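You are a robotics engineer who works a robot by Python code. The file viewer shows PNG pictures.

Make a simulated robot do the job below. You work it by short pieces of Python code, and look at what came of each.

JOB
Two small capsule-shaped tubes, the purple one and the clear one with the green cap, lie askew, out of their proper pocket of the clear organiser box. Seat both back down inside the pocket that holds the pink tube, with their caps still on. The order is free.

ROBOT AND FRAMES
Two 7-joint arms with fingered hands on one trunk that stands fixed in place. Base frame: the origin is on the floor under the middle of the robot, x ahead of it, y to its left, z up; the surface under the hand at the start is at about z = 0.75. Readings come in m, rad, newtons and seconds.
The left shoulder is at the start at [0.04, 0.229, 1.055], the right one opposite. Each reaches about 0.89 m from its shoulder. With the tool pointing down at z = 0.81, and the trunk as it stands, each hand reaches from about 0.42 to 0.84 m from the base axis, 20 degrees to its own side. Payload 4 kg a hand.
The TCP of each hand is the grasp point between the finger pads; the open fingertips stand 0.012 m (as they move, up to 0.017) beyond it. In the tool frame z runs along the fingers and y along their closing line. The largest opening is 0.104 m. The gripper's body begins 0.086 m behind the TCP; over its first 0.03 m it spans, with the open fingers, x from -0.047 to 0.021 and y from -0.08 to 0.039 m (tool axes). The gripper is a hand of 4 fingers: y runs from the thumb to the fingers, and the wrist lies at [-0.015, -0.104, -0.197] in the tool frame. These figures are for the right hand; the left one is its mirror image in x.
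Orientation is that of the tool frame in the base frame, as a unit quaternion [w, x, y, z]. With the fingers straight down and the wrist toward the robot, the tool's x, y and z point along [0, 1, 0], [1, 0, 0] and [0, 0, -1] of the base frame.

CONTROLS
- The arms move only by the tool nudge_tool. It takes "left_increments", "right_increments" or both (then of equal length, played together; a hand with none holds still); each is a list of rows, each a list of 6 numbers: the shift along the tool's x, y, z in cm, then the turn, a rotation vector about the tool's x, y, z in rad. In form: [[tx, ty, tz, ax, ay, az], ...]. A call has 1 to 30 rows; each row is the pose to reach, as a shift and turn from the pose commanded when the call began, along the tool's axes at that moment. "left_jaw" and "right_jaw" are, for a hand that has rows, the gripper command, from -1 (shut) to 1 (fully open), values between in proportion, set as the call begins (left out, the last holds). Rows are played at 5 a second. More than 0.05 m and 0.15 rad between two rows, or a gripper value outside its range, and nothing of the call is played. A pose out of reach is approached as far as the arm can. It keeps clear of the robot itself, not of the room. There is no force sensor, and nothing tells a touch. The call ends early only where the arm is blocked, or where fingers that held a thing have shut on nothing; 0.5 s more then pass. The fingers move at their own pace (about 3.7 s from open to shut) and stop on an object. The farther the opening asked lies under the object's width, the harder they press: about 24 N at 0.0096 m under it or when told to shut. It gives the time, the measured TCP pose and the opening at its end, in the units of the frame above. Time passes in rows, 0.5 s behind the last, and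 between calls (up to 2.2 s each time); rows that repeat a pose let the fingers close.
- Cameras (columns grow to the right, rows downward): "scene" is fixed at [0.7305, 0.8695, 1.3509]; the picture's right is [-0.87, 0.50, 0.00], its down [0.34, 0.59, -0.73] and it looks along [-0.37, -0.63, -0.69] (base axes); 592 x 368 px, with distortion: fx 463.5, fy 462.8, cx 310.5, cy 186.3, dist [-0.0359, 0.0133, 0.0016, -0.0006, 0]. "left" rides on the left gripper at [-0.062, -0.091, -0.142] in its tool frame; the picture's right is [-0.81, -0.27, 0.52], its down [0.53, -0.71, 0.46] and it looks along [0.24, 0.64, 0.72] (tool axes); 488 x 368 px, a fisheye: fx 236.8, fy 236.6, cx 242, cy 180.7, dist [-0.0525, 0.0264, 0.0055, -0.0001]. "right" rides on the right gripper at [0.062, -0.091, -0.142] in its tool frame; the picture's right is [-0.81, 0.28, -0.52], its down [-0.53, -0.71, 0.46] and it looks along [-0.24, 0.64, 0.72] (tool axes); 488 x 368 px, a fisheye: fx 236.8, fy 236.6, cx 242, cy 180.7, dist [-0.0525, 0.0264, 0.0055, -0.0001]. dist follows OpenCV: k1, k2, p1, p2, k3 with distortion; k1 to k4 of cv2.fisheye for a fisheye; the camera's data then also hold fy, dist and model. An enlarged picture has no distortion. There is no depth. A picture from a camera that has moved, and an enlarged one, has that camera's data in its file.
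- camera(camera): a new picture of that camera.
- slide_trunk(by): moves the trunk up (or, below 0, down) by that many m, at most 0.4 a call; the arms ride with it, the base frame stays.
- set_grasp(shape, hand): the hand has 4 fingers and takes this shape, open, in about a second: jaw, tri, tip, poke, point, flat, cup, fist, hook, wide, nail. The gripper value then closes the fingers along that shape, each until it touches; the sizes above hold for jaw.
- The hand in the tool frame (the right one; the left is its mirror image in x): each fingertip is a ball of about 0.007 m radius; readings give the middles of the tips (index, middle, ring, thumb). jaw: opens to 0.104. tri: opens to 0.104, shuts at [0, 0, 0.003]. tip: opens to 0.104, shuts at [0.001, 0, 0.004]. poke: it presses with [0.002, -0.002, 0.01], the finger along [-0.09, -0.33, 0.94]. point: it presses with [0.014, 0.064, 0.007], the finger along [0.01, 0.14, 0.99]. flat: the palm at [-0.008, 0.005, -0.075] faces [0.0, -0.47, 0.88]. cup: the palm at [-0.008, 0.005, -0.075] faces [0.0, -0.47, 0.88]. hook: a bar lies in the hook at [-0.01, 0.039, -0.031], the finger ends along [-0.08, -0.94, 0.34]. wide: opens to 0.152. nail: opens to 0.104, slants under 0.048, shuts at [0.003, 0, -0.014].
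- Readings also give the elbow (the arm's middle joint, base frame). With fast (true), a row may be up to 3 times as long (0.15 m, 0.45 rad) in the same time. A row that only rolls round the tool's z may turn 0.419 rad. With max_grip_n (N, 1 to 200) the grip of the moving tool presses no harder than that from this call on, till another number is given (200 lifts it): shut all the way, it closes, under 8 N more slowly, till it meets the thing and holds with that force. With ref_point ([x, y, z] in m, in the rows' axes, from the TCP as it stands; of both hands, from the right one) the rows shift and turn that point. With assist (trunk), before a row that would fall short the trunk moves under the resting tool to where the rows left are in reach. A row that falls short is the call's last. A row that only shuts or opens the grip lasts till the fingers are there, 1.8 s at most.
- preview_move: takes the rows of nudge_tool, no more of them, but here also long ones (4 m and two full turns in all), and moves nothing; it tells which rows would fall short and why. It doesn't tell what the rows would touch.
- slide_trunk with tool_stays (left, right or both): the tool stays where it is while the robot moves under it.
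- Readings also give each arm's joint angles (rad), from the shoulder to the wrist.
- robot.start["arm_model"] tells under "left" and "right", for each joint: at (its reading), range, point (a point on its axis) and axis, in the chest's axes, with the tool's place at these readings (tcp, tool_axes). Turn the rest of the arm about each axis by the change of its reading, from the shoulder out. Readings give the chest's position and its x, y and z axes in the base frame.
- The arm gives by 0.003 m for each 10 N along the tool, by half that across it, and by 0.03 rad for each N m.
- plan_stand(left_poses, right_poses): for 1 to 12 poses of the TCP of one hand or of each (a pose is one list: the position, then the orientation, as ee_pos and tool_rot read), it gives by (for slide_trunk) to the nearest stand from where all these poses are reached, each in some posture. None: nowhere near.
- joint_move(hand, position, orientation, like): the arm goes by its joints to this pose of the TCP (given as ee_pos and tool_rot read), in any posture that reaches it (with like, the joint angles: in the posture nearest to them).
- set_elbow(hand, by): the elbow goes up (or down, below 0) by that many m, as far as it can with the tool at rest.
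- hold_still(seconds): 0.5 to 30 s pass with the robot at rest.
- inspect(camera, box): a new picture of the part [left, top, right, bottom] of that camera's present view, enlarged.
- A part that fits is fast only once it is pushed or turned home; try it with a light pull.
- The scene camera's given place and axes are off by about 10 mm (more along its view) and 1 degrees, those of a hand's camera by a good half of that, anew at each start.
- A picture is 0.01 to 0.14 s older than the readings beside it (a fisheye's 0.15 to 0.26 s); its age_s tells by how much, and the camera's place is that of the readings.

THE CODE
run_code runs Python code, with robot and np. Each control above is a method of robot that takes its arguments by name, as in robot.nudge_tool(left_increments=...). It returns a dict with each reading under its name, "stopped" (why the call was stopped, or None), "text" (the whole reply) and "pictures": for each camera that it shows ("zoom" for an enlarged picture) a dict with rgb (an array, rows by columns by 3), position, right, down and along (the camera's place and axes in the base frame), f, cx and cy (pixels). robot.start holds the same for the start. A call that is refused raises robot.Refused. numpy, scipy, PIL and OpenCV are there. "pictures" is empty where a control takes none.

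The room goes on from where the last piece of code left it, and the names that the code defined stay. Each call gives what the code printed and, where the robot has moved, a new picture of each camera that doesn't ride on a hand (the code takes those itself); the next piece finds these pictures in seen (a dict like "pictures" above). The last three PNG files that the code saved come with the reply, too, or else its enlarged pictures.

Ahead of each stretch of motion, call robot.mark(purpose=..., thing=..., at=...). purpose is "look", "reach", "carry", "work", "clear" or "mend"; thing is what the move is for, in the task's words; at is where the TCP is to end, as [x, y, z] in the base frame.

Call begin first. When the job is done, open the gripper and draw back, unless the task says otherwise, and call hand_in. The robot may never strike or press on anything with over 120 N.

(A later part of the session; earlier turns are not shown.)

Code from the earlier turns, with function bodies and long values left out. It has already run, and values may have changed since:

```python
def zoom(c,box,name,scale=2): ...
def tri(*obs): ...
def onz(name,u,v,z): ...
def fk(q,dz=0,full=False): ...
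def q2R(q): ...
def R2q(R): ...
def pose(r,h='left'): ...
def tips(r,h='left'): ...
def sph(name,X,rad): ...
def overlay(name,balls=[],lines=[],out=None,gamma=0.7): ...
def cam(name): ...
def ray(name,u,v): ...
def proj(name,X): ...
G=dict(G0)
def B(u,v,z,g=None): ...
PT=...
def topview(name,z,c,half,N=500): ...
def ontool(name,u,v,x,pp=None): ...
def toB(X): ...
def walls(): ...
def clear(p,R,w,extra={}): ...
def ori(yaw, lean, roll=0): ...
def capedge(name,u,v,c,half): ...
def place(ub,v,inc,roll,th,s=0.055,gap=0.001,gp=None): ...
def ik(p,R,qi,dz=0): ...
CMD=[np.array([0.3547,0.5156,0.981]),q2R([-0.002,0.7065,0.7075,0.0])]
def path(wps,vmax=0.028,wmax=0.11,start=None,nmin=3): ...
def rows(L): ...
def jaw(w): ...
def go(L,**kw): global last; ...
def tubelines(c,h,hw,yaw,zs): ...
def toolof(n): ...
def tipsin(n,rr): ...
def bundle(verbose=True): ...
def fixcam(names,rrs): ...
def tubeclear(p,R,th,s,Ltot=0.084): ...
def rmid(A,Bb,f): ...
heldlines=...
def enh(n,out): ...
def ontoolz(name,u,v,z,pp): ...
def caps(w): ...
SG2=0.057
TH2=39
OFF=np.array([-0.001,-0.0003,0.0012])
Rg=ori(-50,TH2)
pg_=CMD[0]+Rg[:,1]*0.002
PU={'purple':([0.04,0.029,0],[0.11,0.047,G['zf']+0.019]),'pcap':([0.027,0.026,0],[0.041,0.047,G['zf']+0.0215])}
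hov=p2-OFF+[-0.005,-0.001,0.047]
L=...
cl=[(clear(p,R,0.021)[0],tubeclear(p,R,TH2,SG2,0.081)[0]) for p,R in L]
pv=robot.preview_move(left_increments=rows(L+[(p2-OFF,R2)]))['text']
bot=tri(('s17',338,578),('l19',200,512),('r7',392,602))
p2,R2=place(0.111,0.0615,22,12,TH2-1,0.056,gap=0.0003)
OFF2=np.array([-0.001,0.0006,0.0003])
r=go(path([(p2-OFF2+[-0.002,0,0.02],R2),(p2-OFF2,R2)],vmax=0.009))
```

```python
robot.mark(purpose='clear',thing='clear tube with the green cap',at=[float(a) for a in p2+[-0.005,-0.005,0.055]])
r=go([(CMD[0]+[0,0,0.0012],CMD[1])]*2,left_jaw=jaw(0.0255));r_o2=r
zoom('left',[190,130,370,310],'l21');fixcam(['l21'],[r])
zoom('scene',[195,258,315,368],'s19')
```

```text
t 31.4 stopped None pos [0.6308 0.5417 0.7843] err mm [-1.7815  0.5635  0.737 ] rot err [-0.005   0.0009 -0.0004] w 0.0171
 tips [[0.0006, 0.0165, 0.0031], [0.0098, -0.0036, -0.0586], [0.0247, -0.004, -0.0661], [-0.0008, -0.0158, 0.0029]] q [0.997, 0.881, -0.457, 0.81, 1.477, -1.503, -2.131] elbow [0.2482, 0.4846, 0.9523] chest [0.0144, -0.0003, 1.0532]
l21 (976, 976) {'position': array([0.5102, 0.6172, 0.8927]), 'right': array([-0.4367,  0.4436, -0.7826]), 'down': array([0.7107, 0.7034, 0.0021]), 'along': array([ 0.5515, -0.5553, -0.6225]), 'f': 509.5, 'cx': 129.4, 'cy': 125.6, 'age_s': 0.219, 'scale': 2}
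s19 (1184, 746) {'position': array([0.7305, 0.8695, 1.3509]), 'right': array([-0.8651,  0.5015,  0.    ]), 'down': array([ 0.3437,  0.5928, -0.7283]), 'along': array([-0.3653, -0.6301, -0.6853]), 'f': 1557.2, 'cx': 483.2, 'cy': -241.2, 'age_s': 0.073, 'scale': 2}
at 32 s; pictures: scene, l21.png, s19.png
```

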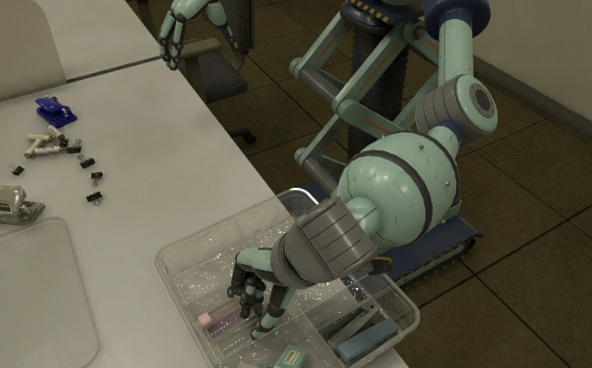

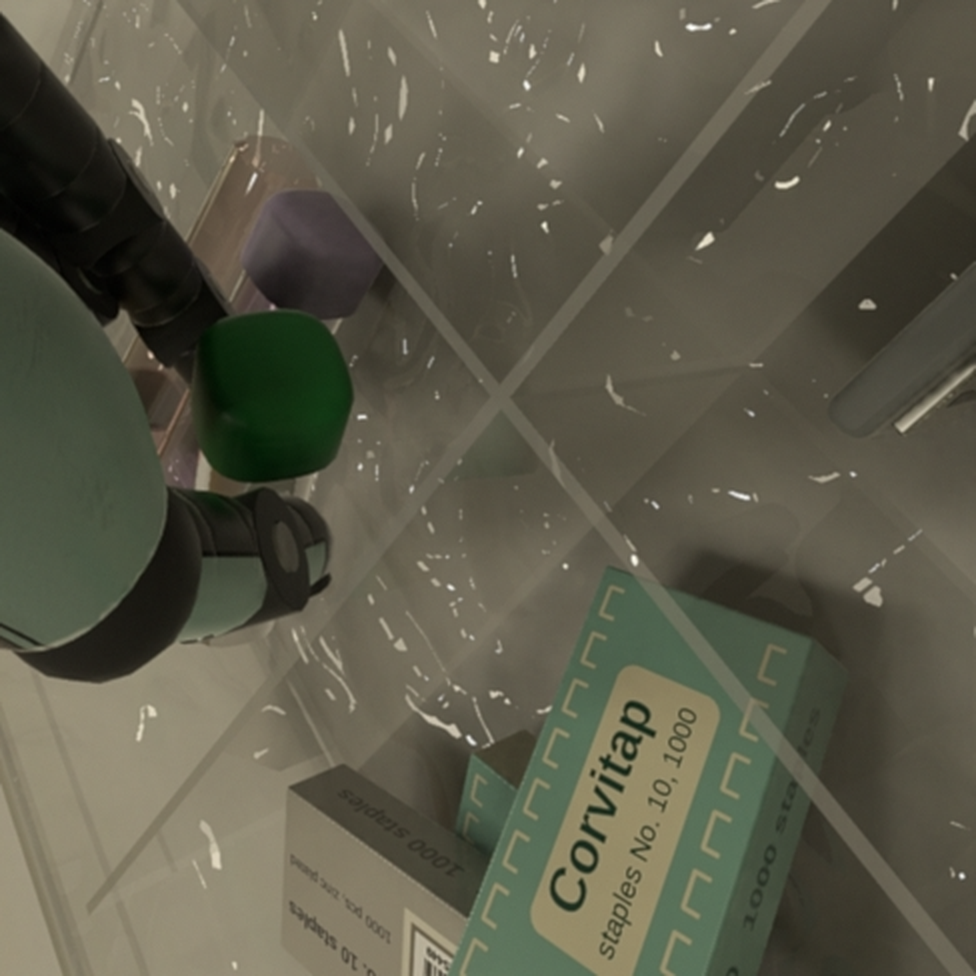

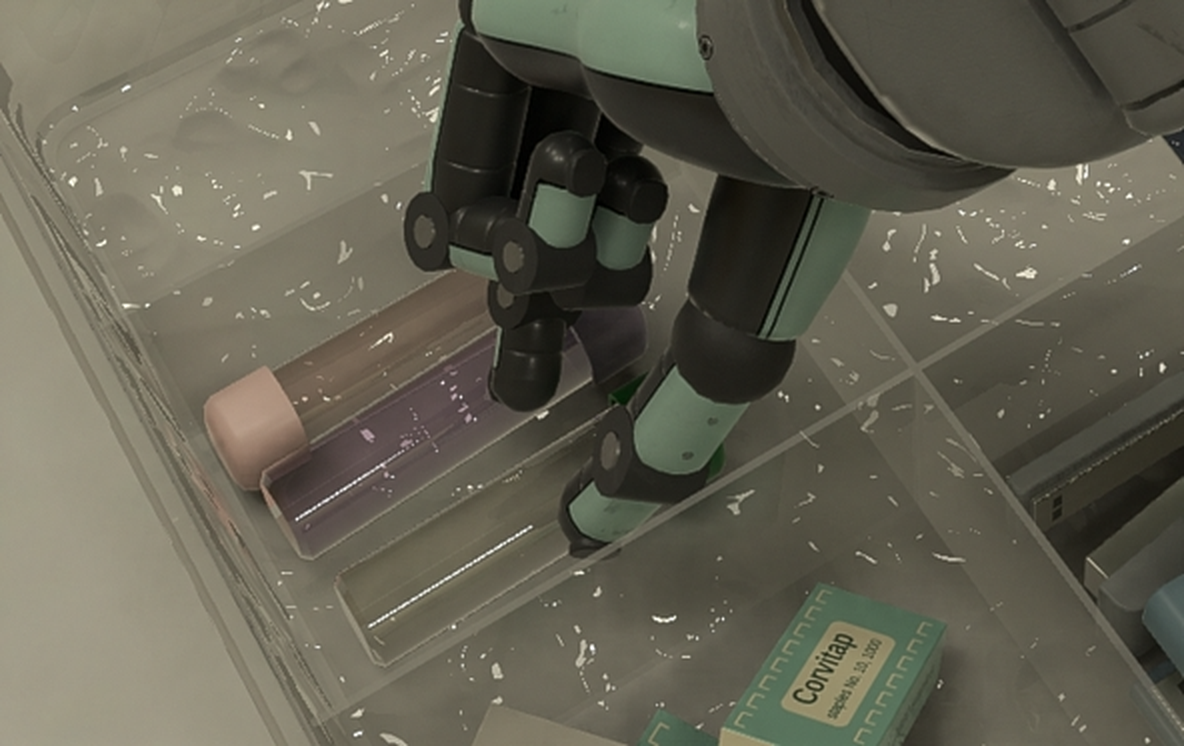

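```python
up=(CMD[0]+[-0.004,-0.007,0.048],CMD[1]);L1=path([up],vmax=0.016)
end=(np.array([0.53,0.50,0.93]),rmid(CMD[1],ori(-40,0),0.5));L2=path([(up[0]+[-0.025,-0.01,0.05],rmid(CMD[1],end[1],0.3)),end],start=up,vmax=0.014)
print([clear(p,R,0.026)[0] for p,R in L1],len(L2),min(clear(p,R,0.1)[0][1] for p,R in L2))
pv=robot.preview_move(left_increments=rows(L1+L2))['text'];print(pv)
if pv.startswith('every'):
    robot.mark(purpose='clear',thing='clear tube with the green cap',at=[float(a) for a in end[0]])
    go(L1);r=go(L2,left_jaw=1)
    zoom('scene',[175,245,325,368],'s20');zoom('left',[150,100,400,350],'l22');zoom('right',[0,20,120,130],'r9')
```

```text
[('d2', (7.9, 6)), ('d2', (13.0, 6)), ('d2', (23.4, 6)), ('d2', (31.4, 6))] 14 (14.7, 2)
every row is in reach
left fingertips at the last pose, as now bent (base frame): [[0.538, 0.482, 0.927], [0.521, 0.497, 0.99], [0.534, 0.503, 1.001], [0.522, 0.517, 0.929]]
t 33.1 stopped None pos [0.6279 0.5338 0.8336] err mm [-0.6815 -0.3365  2.037 ] rot err [-0.0055  0.0008  0.0015] w 0.0247
 tips [[-0.0001, 0.0197, 0.0037], [0.0087, -0.0033, -0.0494], [0.0253, -0.0072, -0.0551], [0.0002, -0.0213, 0.0033]] q [1.031, 0.915, -0.445, 0.915, 1.475, -1.569, -2.028] elbow [0.2435, 0.4936, 0.9651] chest [0.0144, -0.0004, 1.0532]
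t 36.3 stopped None pos [0.5288 0.499  0.9321] err mm [-1.2 -1.   2.1] rot err [ 0.0037 -0.0021 -0.0006] w 0.095
 tips [[-0.0006, 0.0561, 0.0023], [0.0085, -0.003, -0.0472], [0.0253, -0.0072, -0.0551], [-0.001, -0.0588, 0.0012]] q [0.838, 1.194, -0.295, 1.464, 1.663, -1.58, -1.134] elbow [0.1601, 0.5466, 0.9874] chest [0.0139, -0.0001, 1.0551]
s20 (1184, 746) {'position': array([0.7305, 0.8695, 1.3509]), 'right': array([-0.8651,  0.5015,  0.    ]), 'down': array([ 0.3437,  0.5928, -0.7283]), 'along': array([-0.3653, -0.6301, -0.6853]), 'f': 1393.6, 'cx': 478.9, 'cy': -177.0, 'age_s': 0.067, 'scale': 2}
l22 (976, 976) {'position': array([0.404 , 0.5397, 1.0552]), 'right': array([-0.7022,  0.0273, -0.7115]), 'down': array([ 0.2995,  0.9179, -0.2604]), 'along': array([ 0.6459, -0.3959, -0.6527]), 'f': 308.0, 'cx': 161.3, 'cy': 136.1, 'age_s': 0.244, 'scale': 2}
r9 (976, 976) {'position': array([0.4094, 0.1622, 1.0783]), 'right': array([ 0.2734, -0.8102,  0.5185]), 'down': array([-0.7147, -0.5318, -0.4543]), 'along': array([ 0.6439, -0.2464, -0.7244]), 'f': 256.8, 'cx': 550.5, 'cy': 550.5, 'age_s': 0.198, 'scale': 2}
at 37 s; pictures: scene, s20.png, l22.png, r9.png
```

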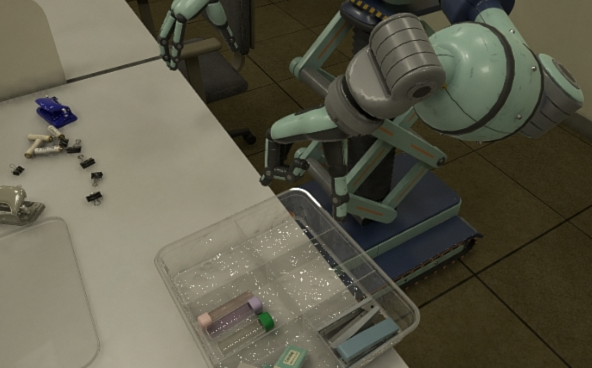

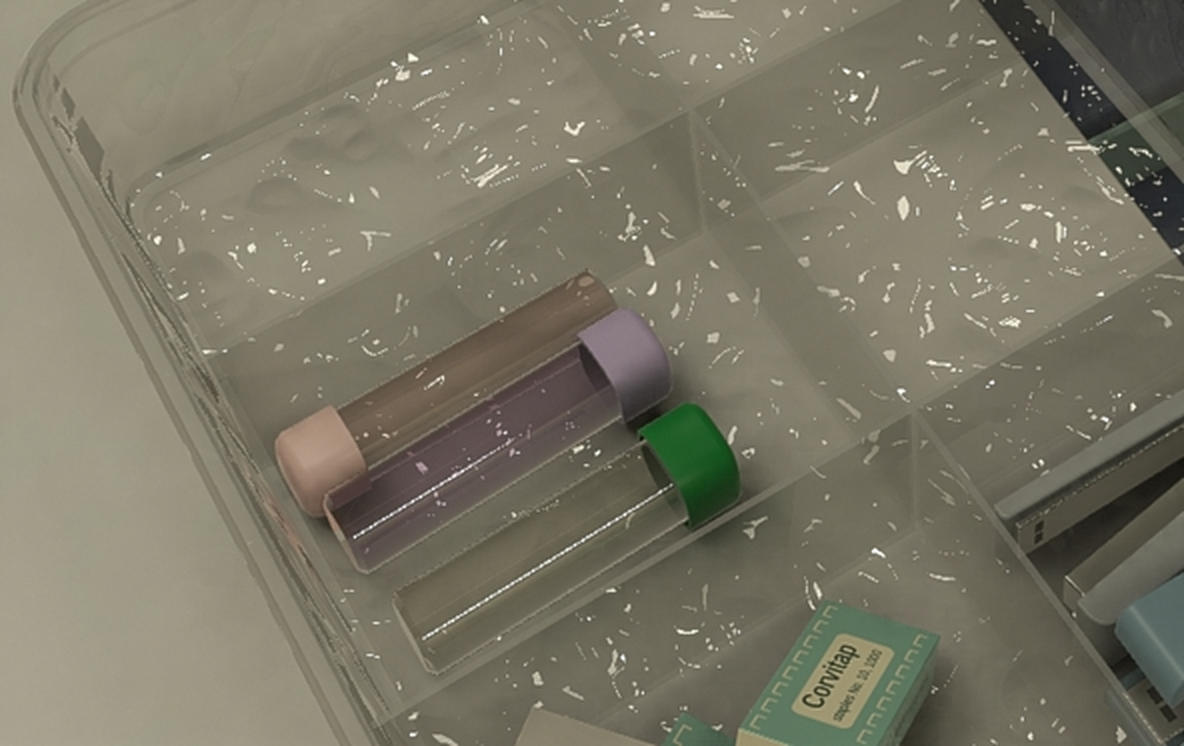

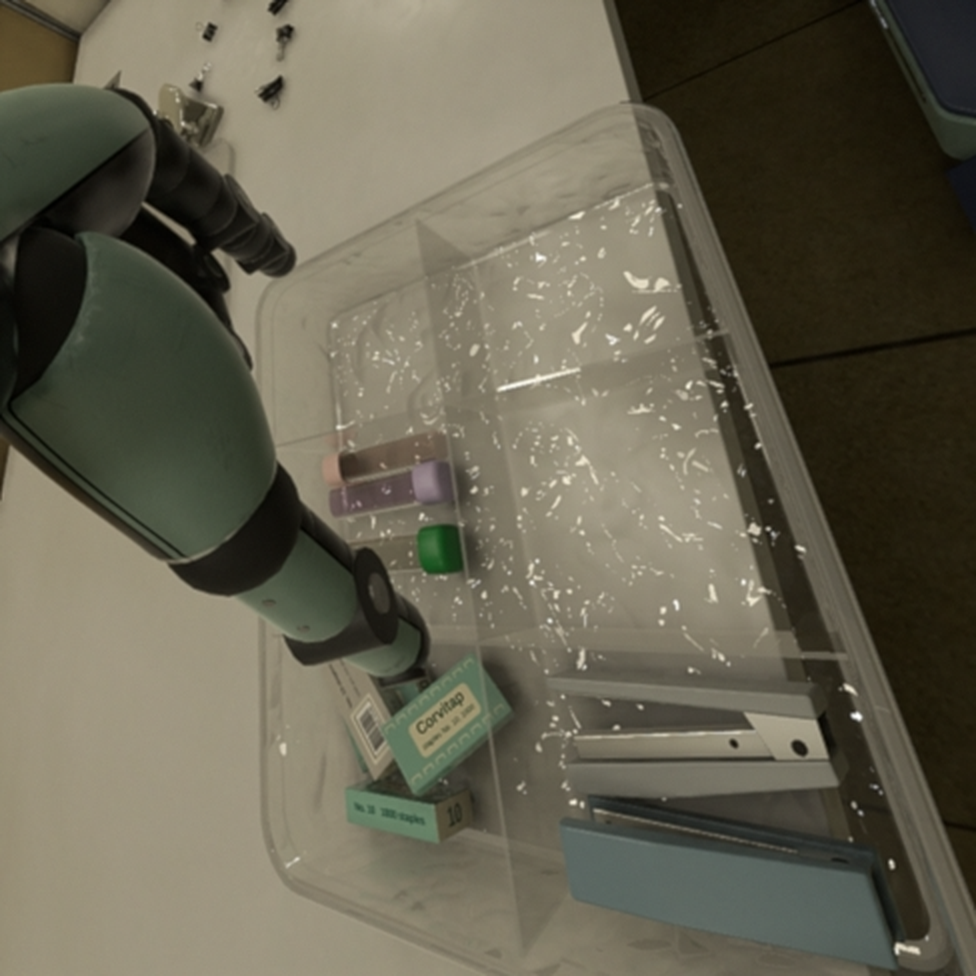

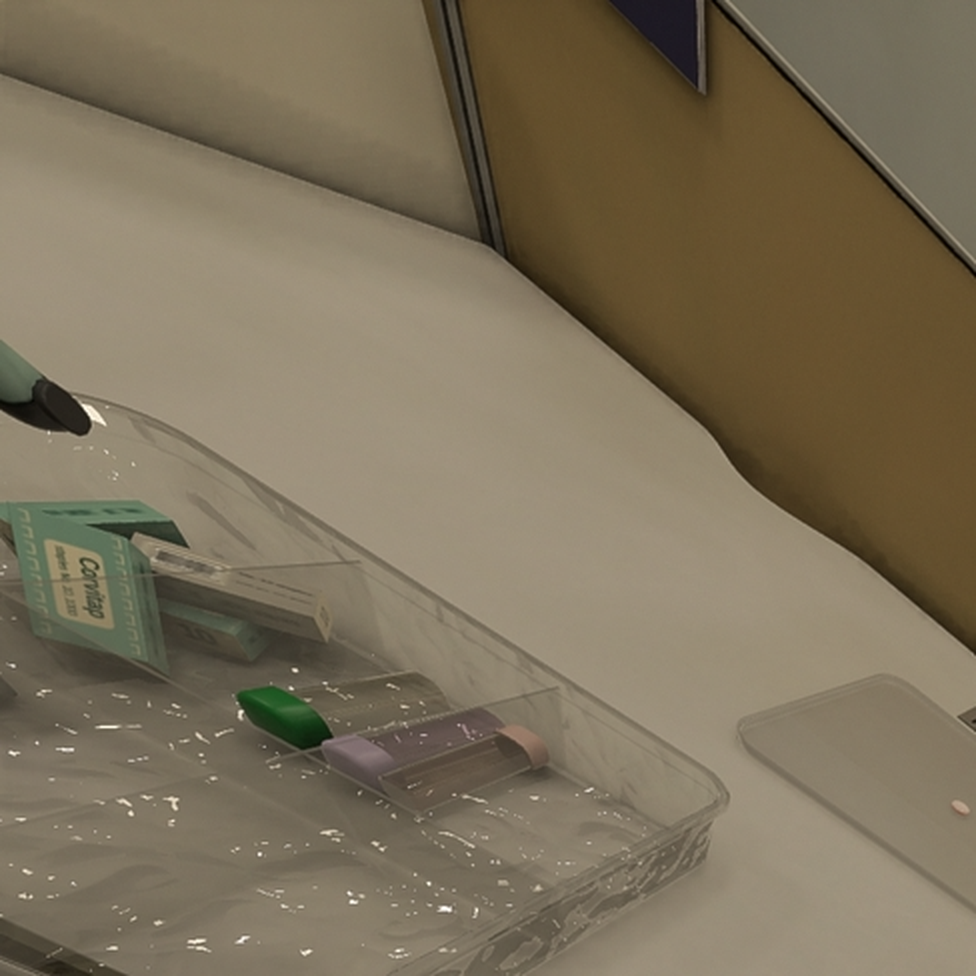

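Request:
hand_in()

```text
Handed in.
```

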